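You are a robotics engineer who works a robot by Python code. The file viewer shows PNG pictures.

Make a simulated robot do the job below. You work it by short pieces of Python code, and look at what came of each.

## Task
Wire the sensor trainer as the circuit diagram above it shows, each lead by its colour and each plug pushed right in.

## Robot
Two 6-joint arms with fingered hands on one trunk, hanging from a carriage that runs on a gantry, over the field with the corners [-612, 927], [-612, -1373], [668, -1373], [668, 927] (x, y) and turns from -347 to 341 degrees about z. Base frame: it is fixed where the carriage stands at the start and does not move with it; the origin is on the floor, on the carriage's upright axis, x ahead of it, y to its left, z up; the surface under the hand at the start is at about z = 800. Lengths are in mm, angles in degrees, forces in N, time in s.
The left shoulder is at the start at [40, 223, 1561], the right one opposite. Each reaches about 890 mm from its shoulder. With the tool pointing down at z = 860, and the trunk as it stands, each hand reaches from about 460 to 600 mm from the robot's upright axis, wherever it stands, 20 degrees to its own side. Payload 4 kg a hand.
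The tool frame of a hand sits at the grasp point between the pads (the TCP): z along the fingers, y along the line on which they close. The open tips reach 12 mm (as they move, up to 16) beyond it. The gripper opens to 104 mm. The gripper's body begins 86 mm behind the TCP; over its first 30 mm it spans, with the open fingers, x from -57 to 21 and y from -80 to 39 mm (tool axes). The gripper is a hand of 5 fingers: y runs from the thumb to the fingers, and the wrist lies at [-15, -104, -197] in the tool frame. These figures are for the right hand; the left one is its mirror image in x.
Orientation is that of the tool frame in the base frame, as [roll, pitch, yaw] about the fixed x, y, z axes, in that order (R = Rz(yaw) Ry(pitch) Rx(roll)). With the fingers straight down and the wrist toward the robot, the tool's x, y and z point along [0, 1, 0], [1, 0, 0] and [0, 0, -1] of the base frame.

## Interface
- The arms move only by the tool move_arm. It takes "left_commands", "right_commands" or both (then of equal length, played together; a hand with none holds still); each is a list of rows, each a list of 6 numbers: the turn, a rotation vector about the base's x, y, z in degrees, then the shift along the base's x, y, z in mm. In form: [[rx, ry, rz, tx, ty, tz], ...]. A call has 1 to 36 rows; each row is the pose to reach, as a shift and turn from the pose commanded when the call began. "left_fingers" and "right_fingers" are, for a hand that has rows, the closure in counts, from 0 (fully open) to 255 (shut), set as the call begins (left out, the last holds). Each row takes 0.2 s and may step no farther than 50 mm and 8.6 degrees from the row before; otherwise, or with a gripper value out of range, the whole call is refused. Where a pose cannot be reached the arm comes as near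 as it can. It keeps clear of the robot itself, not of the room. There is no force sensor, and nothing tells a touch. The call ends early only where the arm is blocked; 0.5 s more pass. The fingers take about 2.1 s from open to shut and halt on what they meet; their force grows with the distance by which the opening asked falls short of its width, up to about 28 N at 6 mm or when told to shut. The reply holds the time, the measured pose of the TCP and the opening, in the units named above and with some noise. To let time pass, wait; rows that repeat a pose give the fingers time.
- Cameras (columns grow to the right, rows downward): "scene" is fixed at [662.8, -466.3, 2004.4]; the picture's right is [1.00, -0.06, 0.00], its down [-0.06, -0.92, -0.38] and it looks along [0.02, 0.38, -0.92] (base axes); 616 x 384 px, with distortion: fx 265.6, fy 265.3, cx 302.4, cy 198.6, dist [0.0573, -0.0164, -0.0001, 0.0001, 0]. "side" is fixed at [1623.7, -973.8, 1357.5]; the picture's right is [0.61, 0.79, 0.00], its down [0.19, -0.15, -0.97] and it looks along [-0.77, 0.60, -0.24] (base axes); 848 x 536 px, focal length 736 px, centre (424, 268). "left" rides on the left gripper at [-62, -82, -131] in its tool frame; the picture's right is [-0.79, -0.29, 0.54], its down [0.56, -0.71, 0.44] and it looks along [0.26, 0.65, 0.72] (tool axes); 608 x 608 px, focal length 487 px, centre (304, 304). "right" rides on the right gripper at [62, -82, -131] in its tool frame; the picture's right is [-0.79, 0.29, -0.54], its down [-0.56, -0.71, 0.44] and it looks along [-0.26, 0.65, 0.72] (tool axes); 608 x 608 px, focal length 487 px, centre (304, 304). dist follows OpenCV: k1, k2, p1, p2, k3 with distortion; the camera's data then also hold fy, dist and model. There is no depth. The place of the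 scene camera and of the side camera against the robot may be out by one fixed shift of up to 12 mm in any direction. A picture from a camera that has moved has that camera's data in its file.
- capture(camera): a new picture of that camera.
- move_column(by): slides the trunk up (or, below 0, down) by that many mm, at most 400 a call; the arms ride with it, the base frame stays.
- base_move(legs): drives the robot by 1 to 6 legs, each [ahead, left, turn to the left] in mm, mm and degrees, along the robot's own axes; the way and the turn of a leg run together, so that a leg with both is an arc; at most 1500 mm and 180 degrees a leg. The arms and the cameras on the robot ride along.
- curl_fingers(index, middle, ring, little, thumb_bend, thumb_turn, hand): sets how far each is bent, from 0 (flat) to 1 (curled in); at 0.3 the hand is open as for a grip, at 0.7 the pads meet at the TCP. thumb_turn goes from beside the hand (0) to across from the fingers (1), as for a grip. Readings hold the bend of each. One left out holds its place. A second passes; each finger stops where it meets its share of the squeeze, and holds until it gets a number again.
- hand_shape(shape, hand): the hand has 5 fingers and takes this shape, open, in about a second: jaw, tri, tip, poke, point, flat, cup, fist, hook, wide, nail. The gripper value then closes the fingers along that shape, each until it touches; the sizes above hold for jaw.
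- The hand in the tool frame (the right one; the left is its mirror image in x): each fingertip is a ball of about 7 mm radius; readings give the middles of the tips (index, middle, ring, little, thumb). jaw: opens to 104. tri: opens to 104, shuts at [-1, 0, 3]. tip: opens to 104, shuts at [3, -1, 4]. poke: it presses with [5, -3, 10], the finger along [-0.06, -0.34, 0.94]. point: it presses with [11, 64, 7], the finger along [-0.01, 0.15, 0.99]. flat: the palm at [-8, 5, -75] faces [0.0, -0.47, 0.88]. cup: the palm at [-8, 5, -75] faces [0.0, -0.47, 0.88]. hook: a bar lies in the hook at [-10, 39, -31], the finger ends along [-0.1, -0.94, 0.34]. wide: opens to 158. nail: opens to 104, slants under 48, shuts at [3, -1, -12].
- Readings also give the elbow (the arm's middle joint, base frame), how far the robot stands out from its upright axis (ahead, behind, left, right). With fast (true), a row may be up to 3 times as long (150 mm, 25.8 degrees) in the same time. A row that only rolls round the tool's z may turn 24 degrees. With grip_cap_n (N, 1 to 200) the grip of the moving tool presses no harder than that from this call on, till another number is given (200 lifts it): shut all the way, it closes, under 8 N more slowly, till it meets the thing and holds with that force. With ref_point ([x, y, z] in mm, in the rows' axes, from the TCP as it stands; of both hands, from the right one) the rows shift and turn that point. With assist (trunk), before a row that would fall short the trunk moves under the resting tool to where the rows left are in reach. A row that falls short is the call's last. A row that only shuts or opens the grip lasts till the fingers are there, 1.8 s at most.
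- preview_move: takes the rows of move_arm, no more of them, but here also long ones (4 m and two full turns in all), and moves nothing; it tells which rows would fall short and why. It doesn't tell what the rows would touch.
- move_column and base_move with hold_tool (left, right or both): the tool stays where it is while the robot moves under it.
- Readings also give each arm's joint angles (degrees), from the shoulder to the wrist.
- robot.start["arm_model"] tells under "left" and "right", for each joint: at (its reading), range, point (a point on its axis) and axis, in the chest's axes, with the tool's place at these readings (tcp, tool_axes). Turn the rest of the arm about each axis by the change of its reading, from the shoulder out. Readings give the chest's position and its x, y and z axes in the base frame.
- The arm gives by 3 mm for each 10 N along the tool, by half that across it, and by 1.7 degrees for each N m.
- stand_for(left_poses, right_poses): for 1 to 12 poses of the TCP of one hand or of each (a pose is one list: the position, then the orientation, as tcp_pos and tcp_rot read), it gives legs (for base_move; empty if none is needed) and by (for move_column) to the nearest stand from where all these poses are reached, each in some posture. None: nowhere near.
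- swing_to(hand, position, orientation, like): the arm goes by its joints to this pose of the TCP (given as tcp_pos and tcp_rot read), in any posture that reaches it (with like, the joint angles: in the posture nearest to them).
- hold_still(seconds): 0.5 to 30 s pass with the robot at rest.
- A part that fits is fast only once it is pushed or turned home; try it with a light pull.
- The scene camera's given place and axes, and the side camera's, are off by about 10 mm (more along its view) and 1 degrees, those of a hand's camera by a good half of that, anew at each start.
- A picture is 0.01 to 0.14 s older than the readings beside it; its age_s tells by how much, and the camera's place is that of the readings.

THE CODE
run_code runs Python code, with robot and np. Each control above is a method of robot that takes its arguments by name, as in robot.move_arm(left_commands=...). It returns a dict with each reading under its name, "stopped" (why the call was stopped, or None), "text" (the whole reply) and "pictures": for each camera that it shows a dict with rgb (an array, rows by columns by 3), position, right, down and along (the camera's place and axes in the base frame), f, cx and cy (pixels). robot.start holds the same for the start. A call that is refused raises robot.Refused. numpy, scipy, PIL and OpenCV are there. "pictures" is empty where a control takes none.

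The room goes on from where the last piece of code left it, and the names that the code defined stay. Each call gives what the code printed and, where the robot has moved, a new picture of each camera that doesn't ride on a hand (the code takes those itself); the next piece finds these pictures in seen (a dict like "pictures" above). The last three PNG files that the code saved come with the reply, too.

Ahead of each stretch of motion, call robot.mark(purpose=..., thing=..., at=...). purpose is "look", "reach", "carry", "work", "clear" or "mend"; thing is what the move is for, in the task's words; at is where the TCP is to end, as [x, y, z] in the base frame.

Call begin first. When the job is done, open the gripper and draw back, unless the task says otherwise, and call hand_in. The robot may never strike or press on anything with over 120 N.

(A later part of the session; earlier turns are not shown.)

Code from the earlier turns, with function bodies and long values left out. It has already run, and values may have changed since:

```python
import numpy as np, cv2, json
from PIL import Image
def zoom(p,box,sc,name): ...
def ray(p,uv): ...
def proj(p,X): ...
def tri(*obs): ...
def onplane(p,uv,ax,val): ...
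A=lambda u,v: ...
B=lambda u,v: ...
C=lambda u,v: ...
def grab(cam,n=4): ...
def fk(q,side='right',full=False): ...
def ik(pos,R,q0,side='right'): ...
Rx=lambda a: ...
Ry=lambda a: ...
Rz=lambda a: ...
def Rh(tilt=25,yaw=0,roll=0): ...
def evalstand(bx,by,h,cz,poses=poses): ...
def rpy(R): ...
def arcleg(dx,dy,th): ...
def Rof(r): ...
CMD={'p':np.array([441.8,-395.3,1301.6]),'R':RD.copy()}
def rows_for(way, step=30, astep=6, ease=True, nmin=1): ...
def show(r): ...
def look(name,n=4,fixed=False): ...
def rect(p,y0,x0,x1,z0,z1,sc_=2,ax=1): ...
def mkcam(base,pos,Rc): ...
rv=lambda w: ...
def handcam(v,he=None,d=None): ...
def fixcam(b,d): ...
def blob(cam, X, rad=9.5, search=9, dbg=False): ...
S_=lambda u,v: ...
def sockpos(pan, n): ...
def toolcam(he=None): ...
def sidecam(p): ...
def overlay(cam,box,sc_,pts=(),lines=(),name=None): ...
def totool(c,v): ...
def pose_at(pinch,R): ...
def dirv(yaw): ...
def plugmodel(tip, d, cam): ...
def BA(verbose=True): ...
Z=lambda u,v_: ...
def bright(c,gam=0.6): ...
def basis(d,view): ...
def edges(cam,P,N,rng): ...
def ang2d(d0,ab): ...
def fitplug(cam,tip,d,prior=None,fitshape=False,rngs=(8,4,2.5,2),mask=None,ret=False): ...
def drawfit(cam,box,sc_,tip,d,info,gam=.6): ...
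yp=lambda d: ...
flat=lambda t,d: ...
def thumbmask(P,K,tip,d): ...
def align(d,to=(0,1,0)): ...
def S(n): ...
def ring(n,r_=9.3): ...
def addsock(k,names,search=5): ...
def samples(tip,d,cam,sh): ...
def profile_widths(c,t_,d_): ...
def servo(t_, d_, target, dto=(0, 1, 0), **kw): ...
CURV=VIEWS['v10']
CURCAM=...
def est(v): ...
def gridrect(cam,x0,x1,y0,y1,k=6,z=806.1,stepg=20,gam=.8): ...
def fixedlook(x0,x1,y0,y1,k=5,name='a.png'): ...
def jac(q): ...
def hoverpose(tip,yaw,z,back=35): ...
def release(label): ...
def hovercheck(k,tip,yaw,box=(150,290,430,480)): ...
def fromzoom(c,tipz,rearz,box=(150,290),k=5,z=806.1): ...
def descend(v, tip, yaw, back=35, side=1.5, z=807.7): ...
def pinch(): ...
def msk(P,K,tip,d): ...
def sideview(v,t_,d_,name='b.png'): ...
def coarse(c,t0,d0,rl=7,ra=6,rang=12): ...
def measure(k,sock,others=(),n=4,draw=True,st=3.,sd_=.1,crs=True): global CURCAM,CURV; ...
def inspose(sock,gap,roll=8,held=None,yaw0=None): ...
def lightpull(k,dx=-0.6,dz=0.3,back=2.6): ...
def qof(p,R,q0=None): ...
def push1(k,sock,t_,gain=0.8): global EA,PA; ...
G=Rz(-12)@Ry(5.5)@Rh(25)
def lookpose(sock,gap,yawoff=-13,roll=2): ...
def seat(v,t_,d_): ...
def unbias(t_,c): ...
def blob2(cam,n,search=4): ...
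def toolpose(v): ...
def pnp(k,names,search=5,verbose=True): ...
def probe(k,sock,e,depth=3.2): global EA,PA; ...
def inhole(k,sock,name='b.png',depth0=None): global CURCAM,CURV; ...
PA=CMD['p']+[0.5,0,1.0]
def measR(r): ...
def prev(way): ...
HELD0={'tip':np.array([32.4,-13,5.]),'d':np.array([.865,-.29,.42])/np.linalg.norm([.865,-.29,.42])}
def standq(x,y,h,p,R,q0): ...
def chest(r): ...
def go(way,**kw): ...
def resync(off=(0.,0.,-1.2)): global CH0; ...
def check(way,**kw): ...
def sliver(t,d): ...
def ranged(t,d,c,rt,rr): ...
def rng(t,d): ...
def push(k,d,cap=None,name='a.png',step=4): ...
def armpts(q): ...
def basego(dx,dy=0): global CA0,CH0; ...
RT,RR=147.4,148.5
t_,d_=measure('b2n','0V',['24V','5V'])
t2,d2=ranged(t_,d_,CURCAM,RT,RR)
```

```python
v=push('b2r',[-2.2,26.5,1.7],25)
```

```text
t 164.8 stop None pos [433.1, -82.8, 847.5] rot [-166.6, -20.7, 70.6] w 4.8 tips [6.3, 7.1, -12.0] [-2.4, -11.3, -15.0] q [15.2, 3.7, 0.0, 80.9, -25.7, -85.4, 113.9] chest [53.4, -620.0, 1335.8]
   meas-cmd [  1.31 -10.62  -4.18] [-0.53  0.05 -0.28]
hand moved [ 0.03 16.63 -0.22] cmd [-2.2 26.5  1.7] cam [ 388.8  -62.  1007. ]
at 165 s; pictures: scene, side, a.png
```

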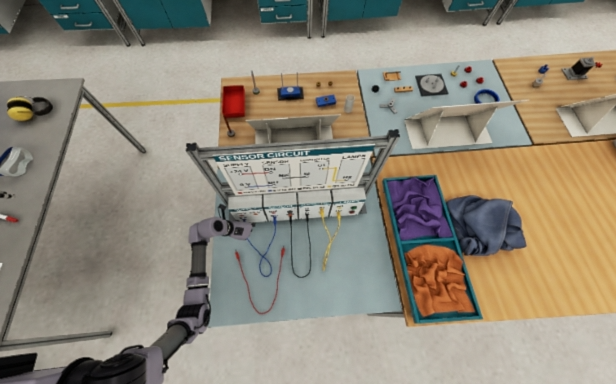

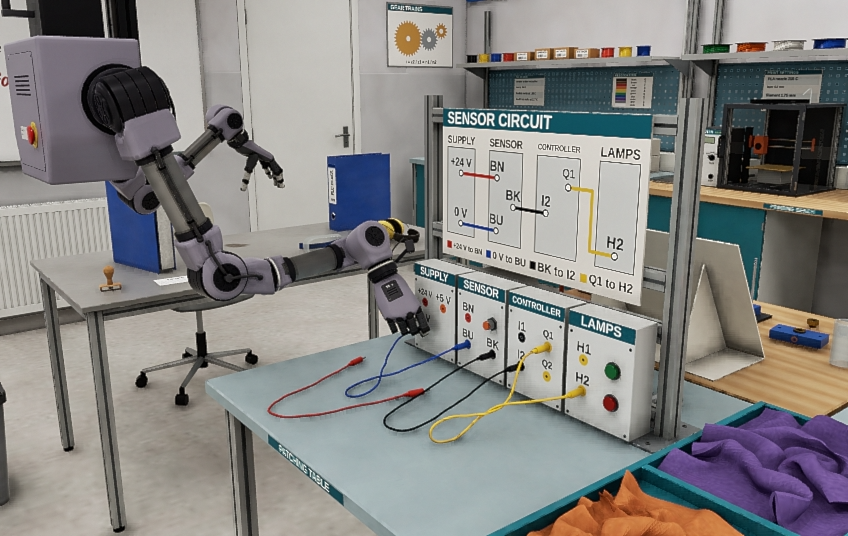

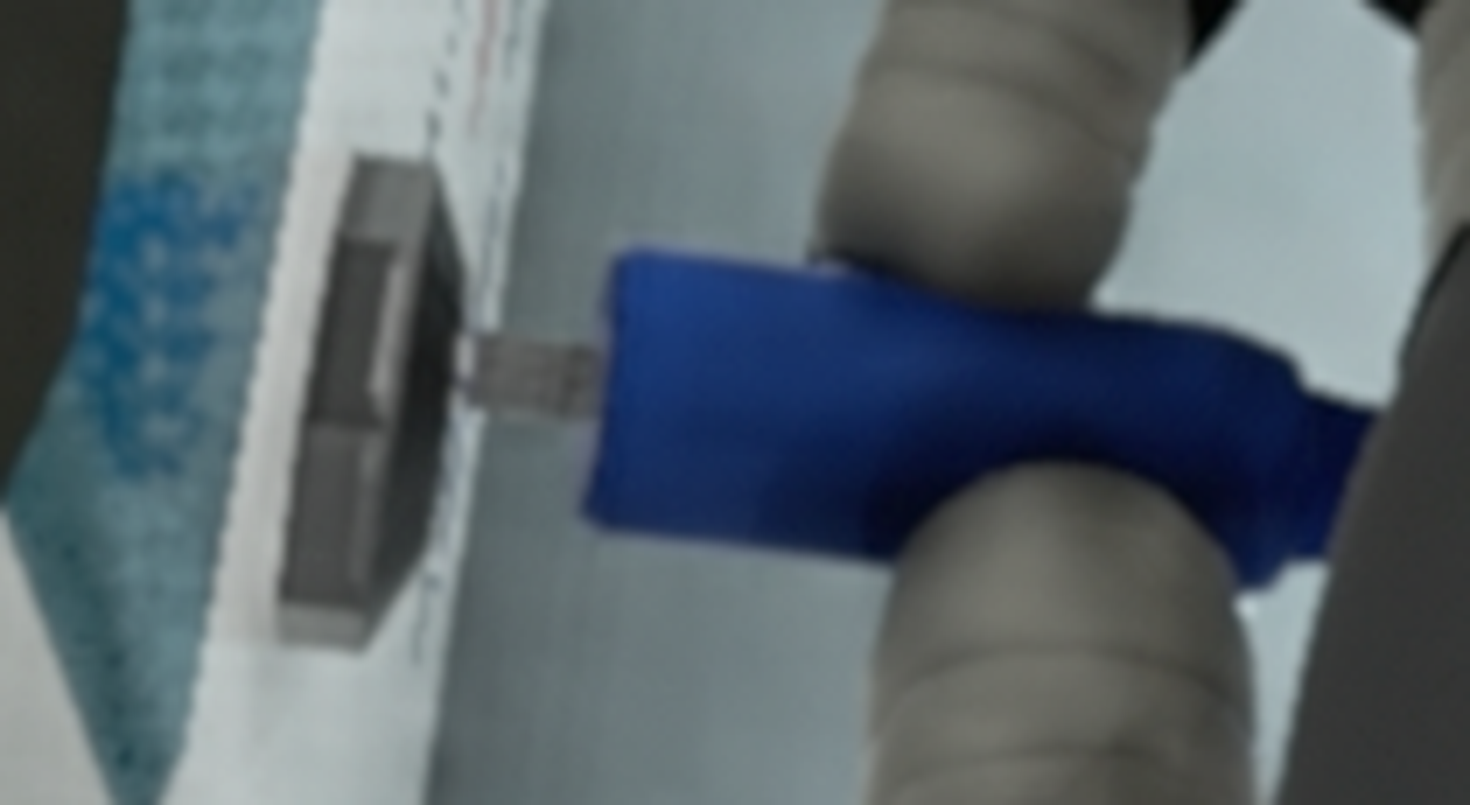

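```python
inhole('b2q','0V','b.png',7.)
inhole('b2r','0V','a.png',8.)
for k in('b1q',):inhole(k,'BU','c.png',7.)
```

```text
b2q tip-socket [-0.34  6.45 -0.53] (-1.86, -0.8) sg [0.21 0.06 0.54 0.39 0.84]
pinch is 34.6 behind tip; axis relative to tip centres [-0.84 -0.01 -2.33]
b2r tip-socket [-0.47  6.94  0.56] (2.75, 7.73) sg [0.19 0.18 0.6  0.43 1.29]
pinch is 30.8 behind tip; axis relative to tip centres [ 0.14  0.49 -3.54]
b1q tip-socket [-0.47  6.63 -1.  ] (-0.13, 0.16) sg [0.19 0.06 0.6  0.33 0.97]
pinch is 34.0 behind tip; axis relative to tip centres [ 0.05  0.01 -2.06]
at 165 s; pictures: b.png, a.png, c.png
```

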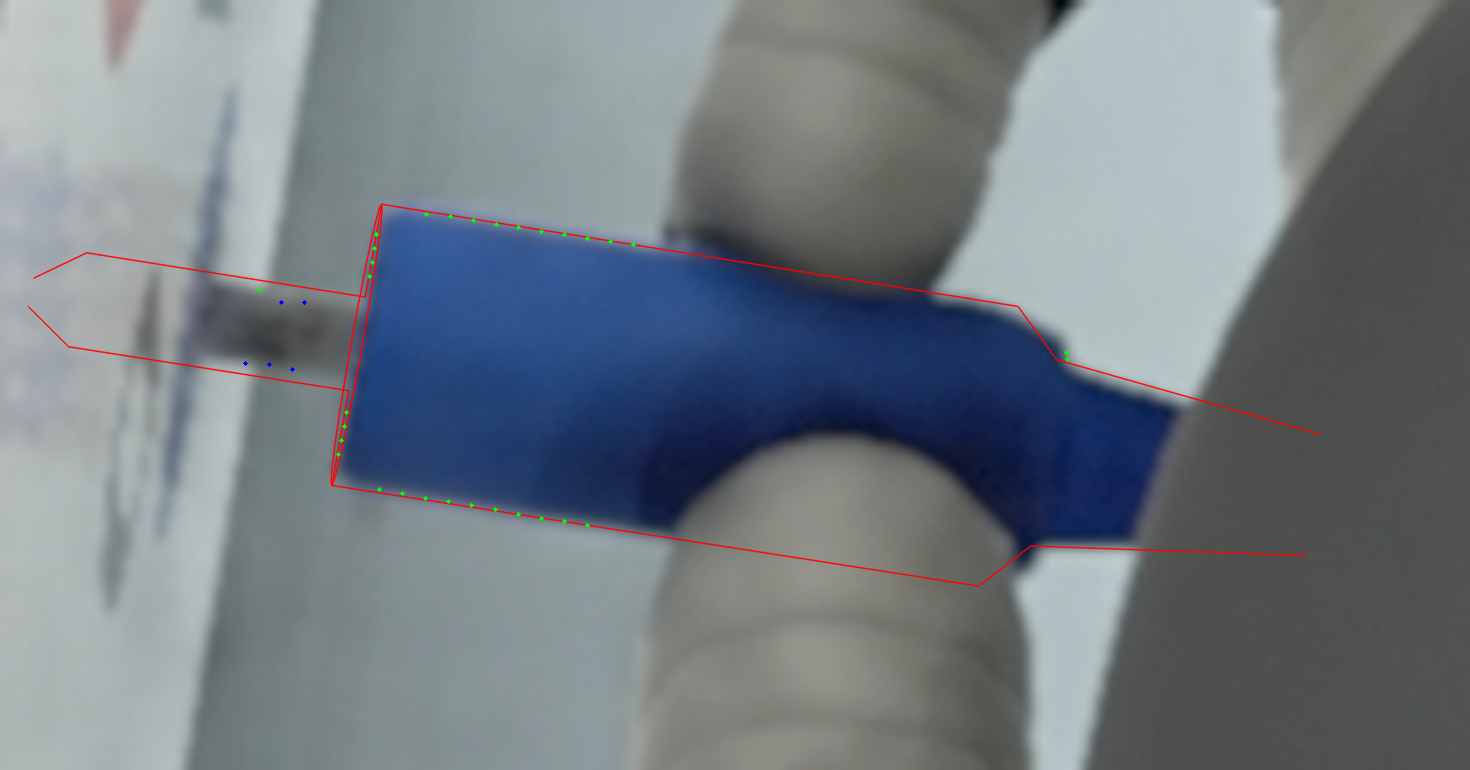

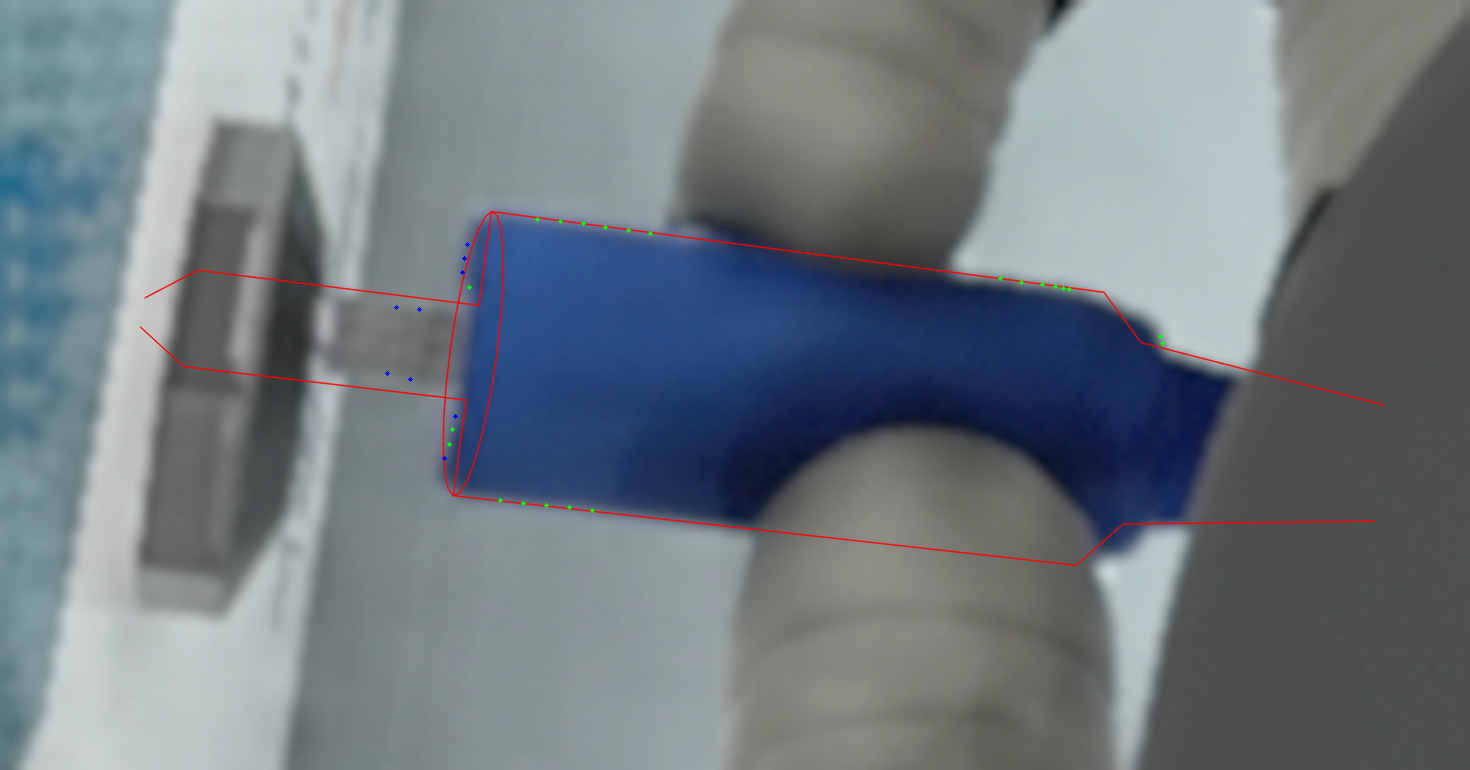

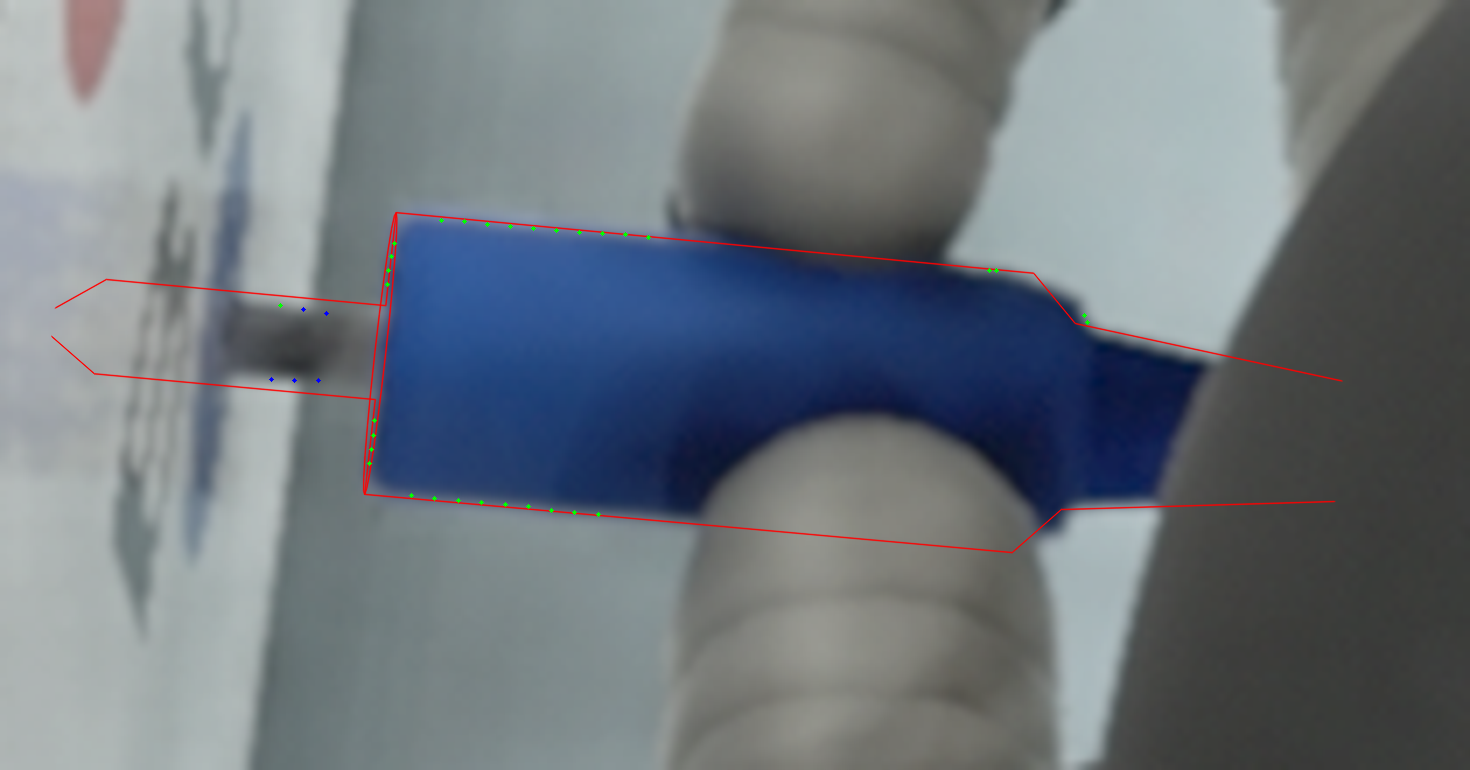

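```python
robot.mark(purpose='work',thing='blue plug into 0 V',at=[float(x) for x in PA+[-3.4,25,4]])
v=push('b2s',[-3.5,25.2,4.0],step=2)
inhole('b2s','0V','b.png',10.)
```

```text
t 165.6 stop None pos [433.6, -79.2, 850.2] rot [-166.6, -20.8, 70.6] w 4.0 tips [6.4, 6.3, -11.7] [-2.6, -11.8, -14.5] q [15.4, 3.6, 0.0, 80.9, -25.7, -85.5, 113.9] chest [52.9, -618.3, 1334.7]
   meas-cmd [ 3.11 -5.72 -3.78] [-0.43  0.02 -0.28]
hand moved [-0.5  20.33  1.67] cmd [-3.5 25.2  4. ] cam [ 388.3  -58.4 1008.9]
b2s tip-socket [ 0.34  7.34 -0.93] (-0.61, -2.56) sg [0.19 0.11 0.6  0.39 1.1 ]
pinch is 27.6 behind tip; axis relative to tip centres [ 0.23 -0.07 -1.42]
at 166 s; pictures: scene, side, a.png, b.png
```

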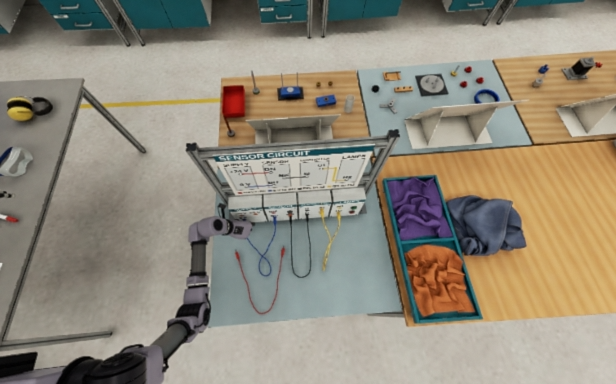

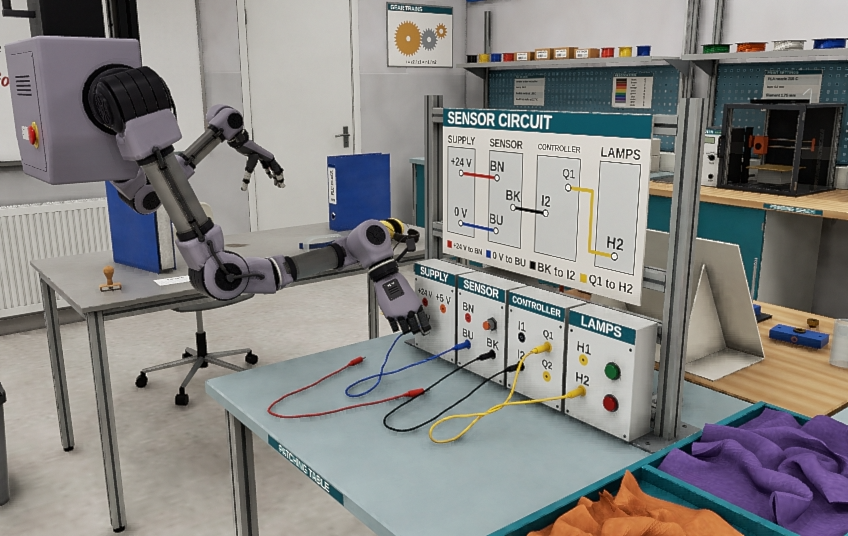

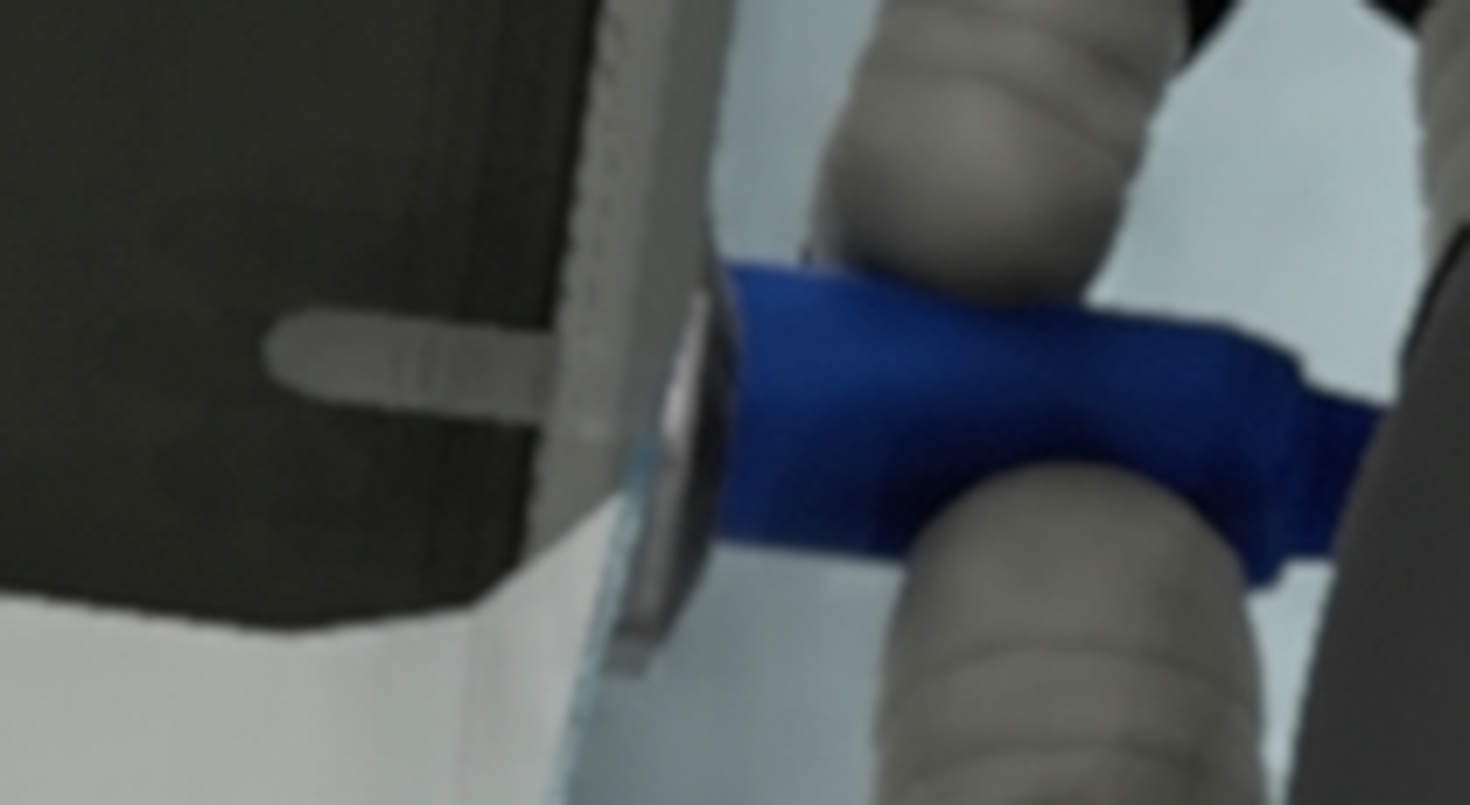

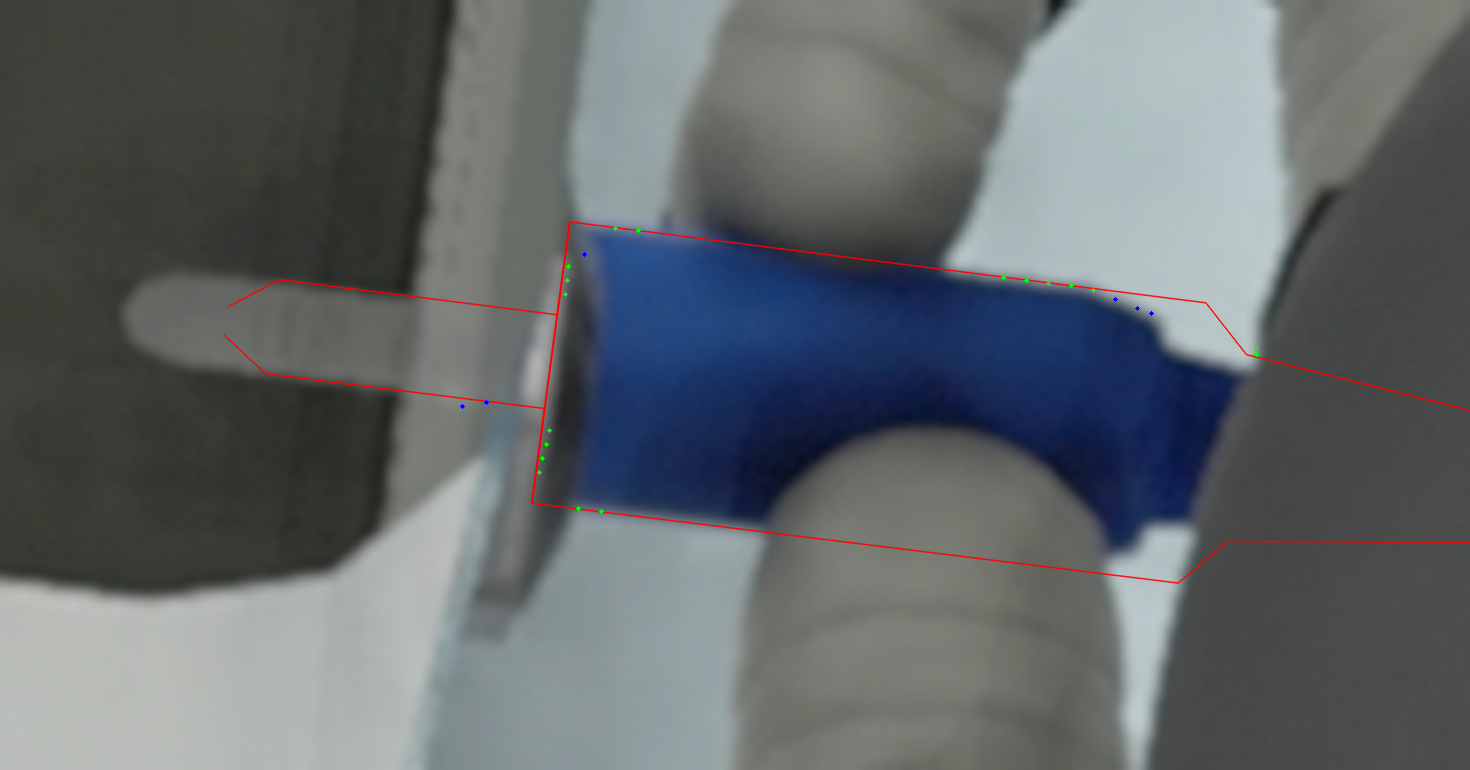

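```python
v=push('b2t',[-4.6,30,5.0],name='b.png',step=3)
```

```text
t 166.2 stop None pos [431.8, -78.2, 851.4] rot [-166.6, -20.7, 70.5] w 3.4 tips [7.3, 6.9, -10.8] [-2.6, -11.8, -14.5] q [16.1, 3.5, 0.0, 80.1, -25.8, -85.6, 113.8] chest [52.3, -620.2, 1335.9]
   meas-cmd [ 2.41 -9.52 -3.58] [-0.53  0.05 -0.38]
hand moved [-1.78 21.37  3.03] cmd [-4.6 30.   5. ] cam [ 387.2  -56.5 1010.4]
at 166 s; pictures: scene, side, b.png
```

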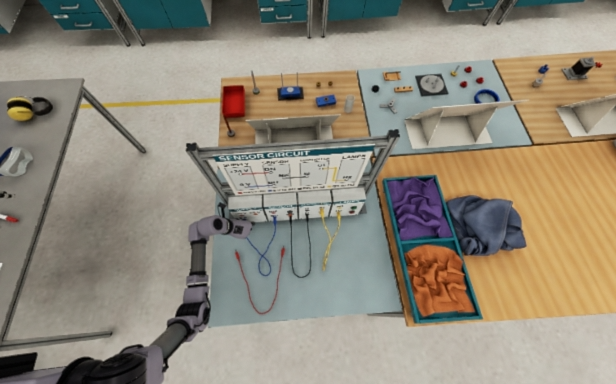

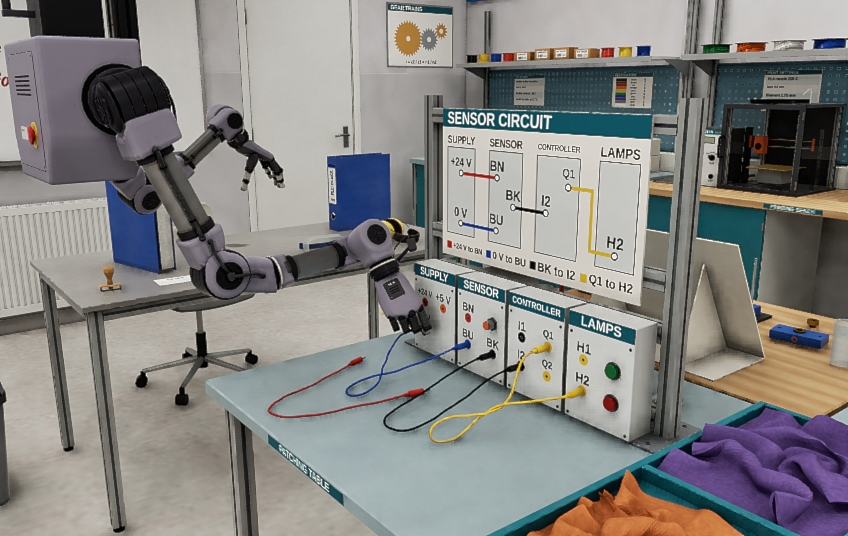

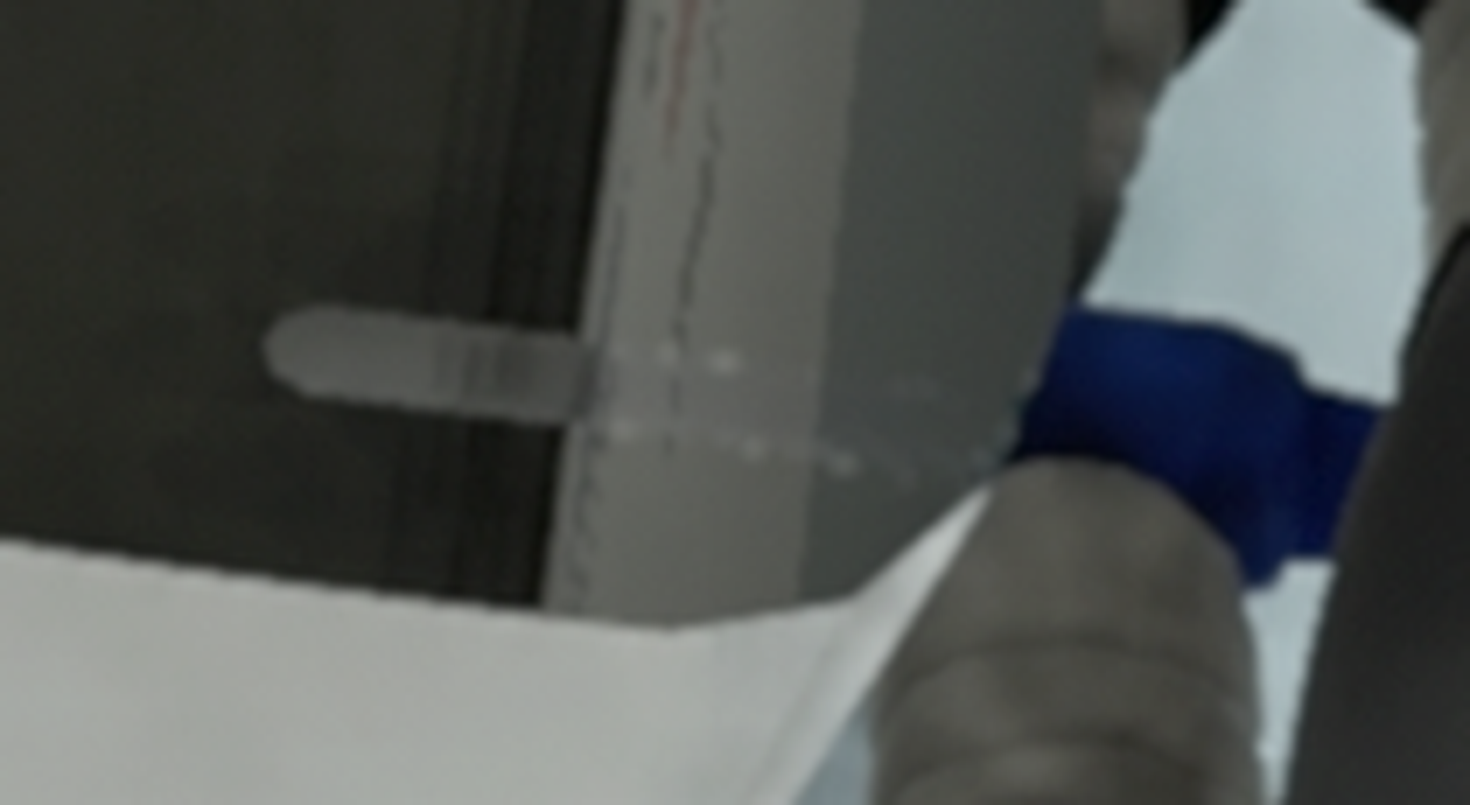

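```python
v=lightpull('b2u',dx=-0.8,dz=1.3,back=3.4)
```

```text
t 167.1 stop None pos [432.8, -78.7, 851.2] rot [-166.4, -21.4, 70.7] w 3.6 tips [6.6, 7.5, -11.0] [-2.1, -11.7, -14.0] q [14.7, 3.9, 0.0, 81.7, -25.4, -85.2, 113.8] chest [55.1, -616.6, 1336.6]
   meas-cmd [-0.39  2.79 -0.08] [ 0.19 -0.   -0.11]
hand moved [-0.12 20.28  2.87] cmd [-0.8  17.19  1.3 ]
at 167 s; pictures: scene, side, a.png
```

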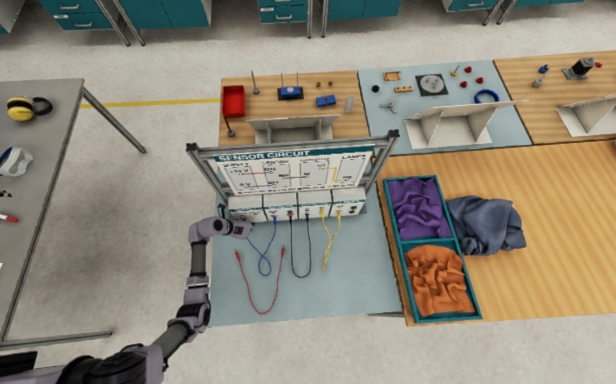

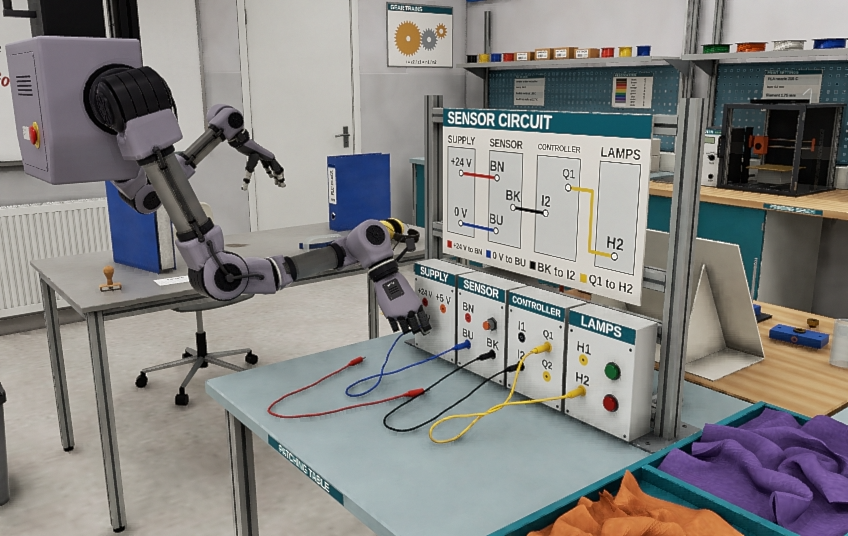

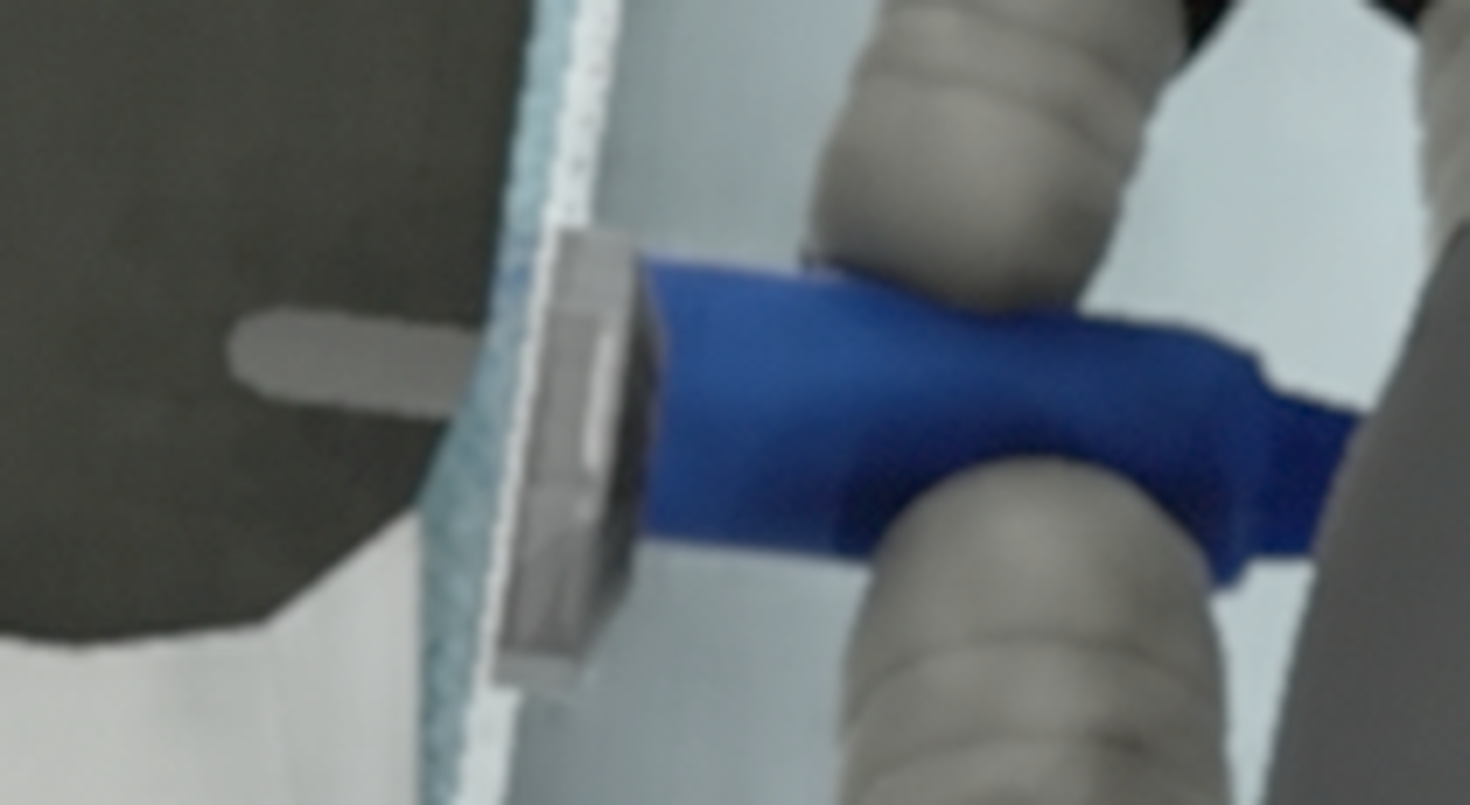

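```python
release('blue lead, plug in 0 V')
p0=CMD['p'].copy();R0=CMD['R'].copy()
go([(p0+[0,-10,14],R0)],step=18,ease=False)
v=look('b2v',2);zoom(bright(v,.8),(130,330,380,470),6,'b.png')
tipr=np.array([383,-183,806.1]);yr=18
hp=hoverpose(tipr,yr,829)
way=[(p0+[-8,-42,34],R0),(hp[0]+[4,34,52],Ry(3)@Rz(12)@G),(hp[0]+[0,4,20],hp[1]),hp]
check(way,step=30)
robot.mark(purpose='reach',thing='red lead, first plug',at=[float(x) for x in hp[0]])
go(way,step=30)
v,c=hovercheck('r1h2',tipr,yr)
```

```text
t 168.9 stop None pos [432.5, -82.4, 849.4] rot [-166.4, -21.3, 70.9] w 29.5 tips [8.4, 21.5, -11.7] [-0.4, -21.7, -12.7] q [14.6, 3.8, 0.0, 81.9, -25.5, -85.2, 113.7] chest [53.7, -617.1, 1336.0]
   meas-cmd [-0.69 -1.91 -1.88] [0.1  0.03 0.09]
t 169.5 stop None pos [431.9, -90.8, 863.2] rot [-166.4, -21.3, 70.9] w 29.0 tips [8.4, 21.5, -11.7] [-0.4, -21.7, -12.7] q [13.0, 4.0, 0.0, 86.6, -25.2, -88.1, 112.4] chest [53.7, -617.2, 1336.0]
   meas-cmd [-1.29 -0.31 -2.08] [0.1  0.03 0.09]
[[ 430. -103.  873.   12.    3.    0.   90.  -26.  -90.  111.    0.]
 [ 426. -120.  884.    9.    3.    0.   95.  -26.  -93.  110.    0.]
 [ 417. -140.  880.    4.    2.    0.  100.  -28.  -90.  107.    0.]
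 [ 407. -162.  874.   -1.    0.    0.  105.  -30.  -85.  103.    0.]
 [ 397. -184.  866.   -7.   -1.    0.  108.  -31.  -80.  100.    0.]
 [ 395. -201.  848.  -11.   -2.    0.  108.  -33.  -74.   99.    0.]
 [ 394. -212.  832.  -14.   -2.    0.  107.  -34.  -70.   99.    0.]
 [ 394. -215.  817.  -14.   -2.    0.  104.  -34.  -67.  101.    0.]]
every row is in reach
t 171.5 stop None pos [391.0, -216.5, 815.4] rot [-173.9, -24.9, 93.4] w 29.0 tips [8.4, 21.5, -11.7] [-0.4, -21.7, -12.7] q [-14.7, -1.6, 0.0, 104.5, -34.0, -67.1, 101.1] chest [53.7, -617.2, 1336.0]
   meas-cmd [-2.74 -1.3  -1.76] [ 0.02  0.03 -0.03]
est-cmd [-1.87 -1.16 -1.25]
at 171 s; pictures: scene, side, b.png, a.png
```

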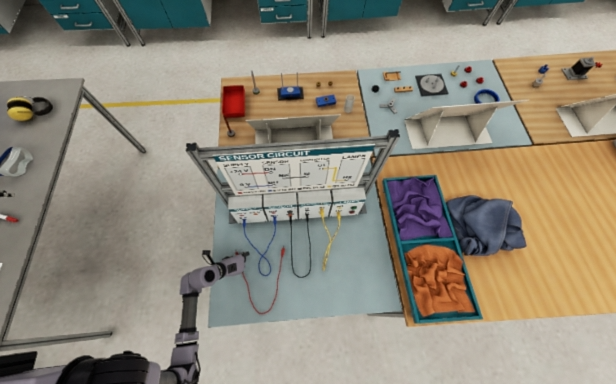

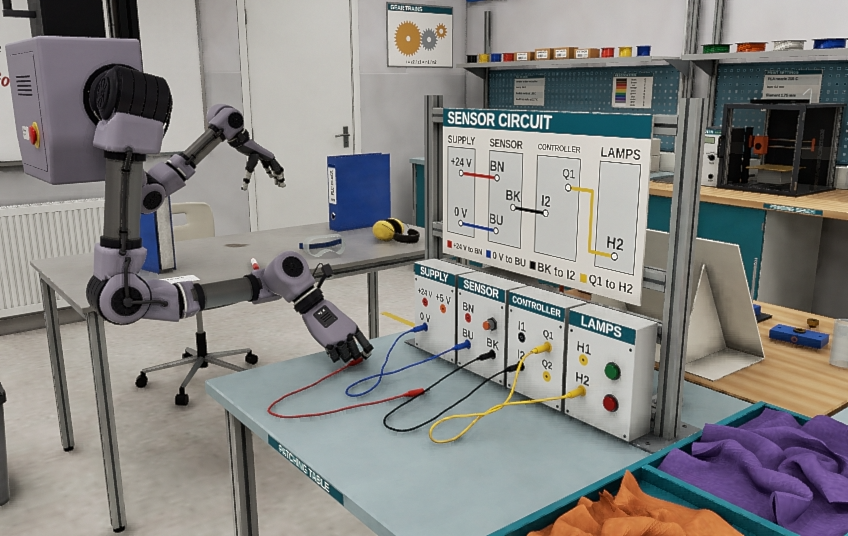

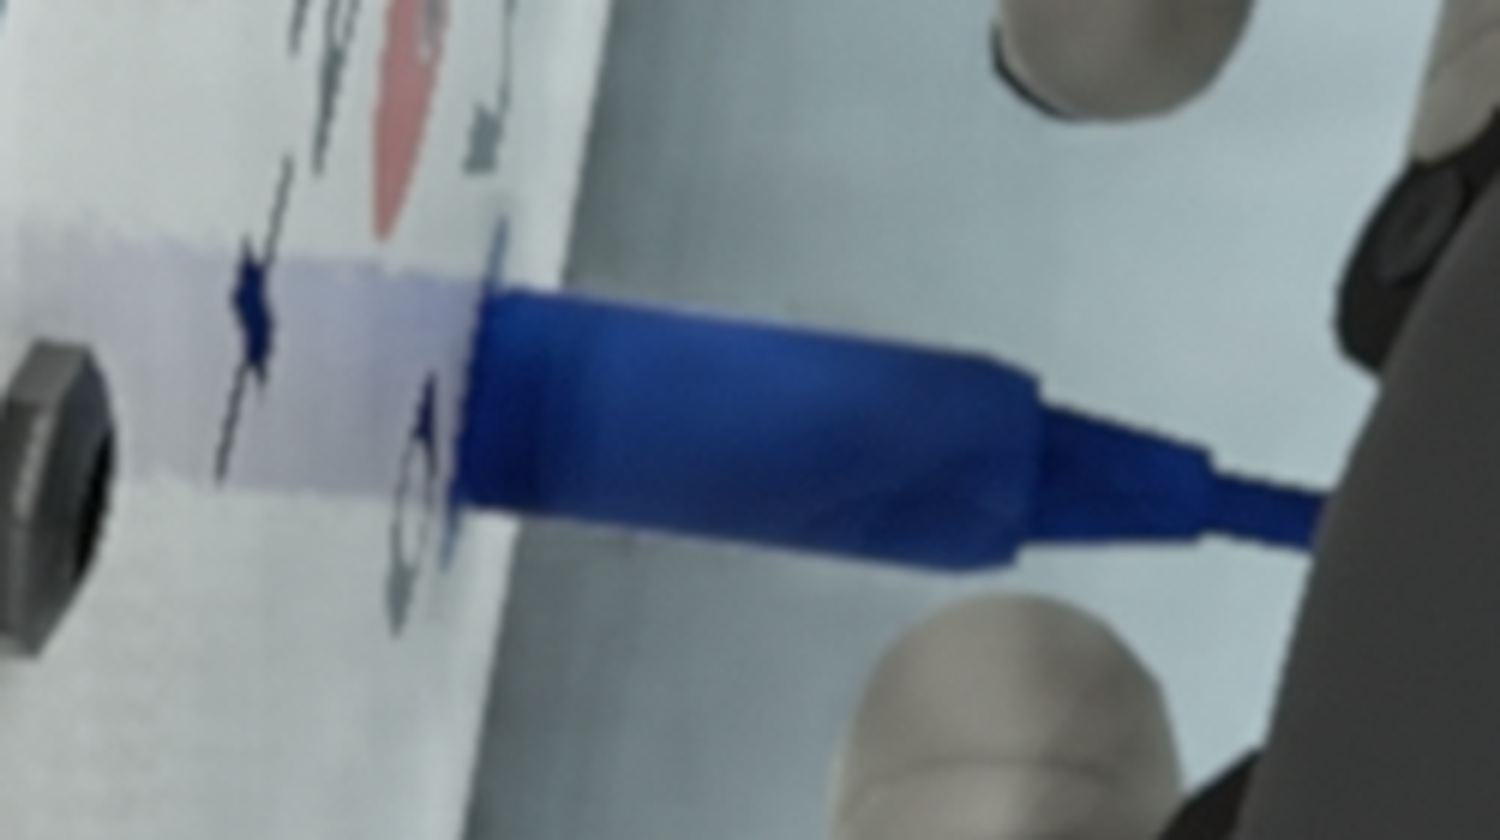

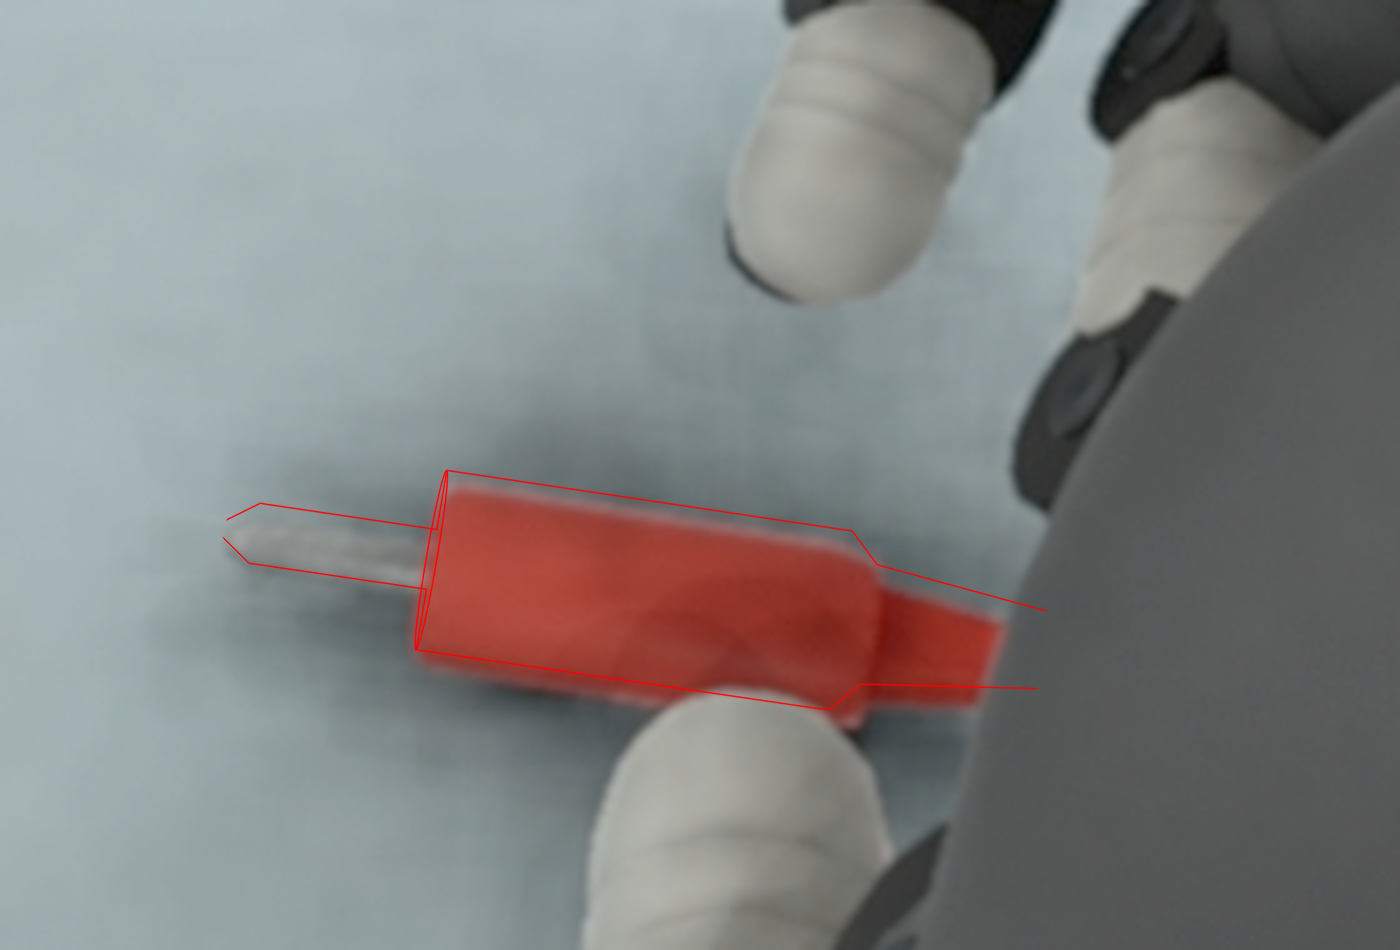

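```python
OFF=np.array([-1.3,-0.6,-1.2])
tipr,yr=fromzoom(c,(226,540),(873,646))
robot.mark(purpose='reach',thing='red lead, first plug',at=[float(x) for x in CMD['p']+[0,0,-21]])
descend(v,tipr,yr+2)
pinch()
v2=look('r1g2',3);zoom(bright(v2),(150,290,430,480),5,'b.png')
HELD=dict(HELD0)
robot.mark(purpose='carry',thing='red lead, plug to +24 V',at=[float(x) for x in inspose('24V',10,6,HELD0)[0]])
go([(CMD['p']+[0,1,10],CMD['R']),(CMD['p']+[1,6,34],CMD['R'])],step=11,ease=False,grip_cap_n=13)
t_,d_=measure('r1l2',None);seat(CURV,t_,d_);rng(t_,d_)
```

```text
tip [ 382.34 -183.47  806.1 ] yaw 17.05 len 44.132037343367266
t 172.7 stop None pos [395.5, -213.9, 794.5] rot [-173.8, -25.1, 94.1] w 28.9 tips [8.4, 20.3, -12.3] [-0.4, -21.7, -12.7] q [-14.6, -0.4, 0.0, 100.3, -33.8, -63.4, 103.1] chest [53.7, -617.1, 1336.1]
   meas-cmd [-0.54  0.   -1.55] [ 0.21  0.14 -0.33]
t 174.2 stop None pos [395.5, -214.3, 794.3] rot [-173.7, -25.0, 94.0] w 9.2 tips [7.2, 9.2, -12.5] [1.4, -15.1, -14.1] q [-14.6, -0.4, 0.0, 100.4, -33.7, -63.5, 103.0] chest [53.8, -617.1, 1336.0]
   meas-cmd [-0.54 -0.4  -1.75] [ 0.11  0.22 -0.39]
t 175.6 stop None pos [396.7, -208.1, 827.8] rot [-173.7, -25.0, 94.0] w 6.9 tips [7.2, 7.8, -12.1] [0.1, -13.2, -13.2] q [-13.5, -0.6, 0.0, 106.0, -32.2, -69.1, 99.0] chest [53.7, -617.1, 1336.0]
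   meas-cmd [-0.34 -0.2  -2.25] [ 0.11  0.22 -0.39]
plug [ 381.18 -177.79  837.89] (23.34, -0.46) sg [0.12 0.05 0.28 0.23 0.46] tool {'tip': array([ 32.23, -12.29,   5.97]), 'd': array([ 0.85, -0.28,  0.44])} prior [ 380.6  -178.12  838.91] (23.5, 0.93)
pinch is 35.3 behind tip; axis relative to tip centres [ 0.07  0.   -3.45]
range 150.52 151.22
at 176 s; pictures: scene, side, b.png, a.png
```

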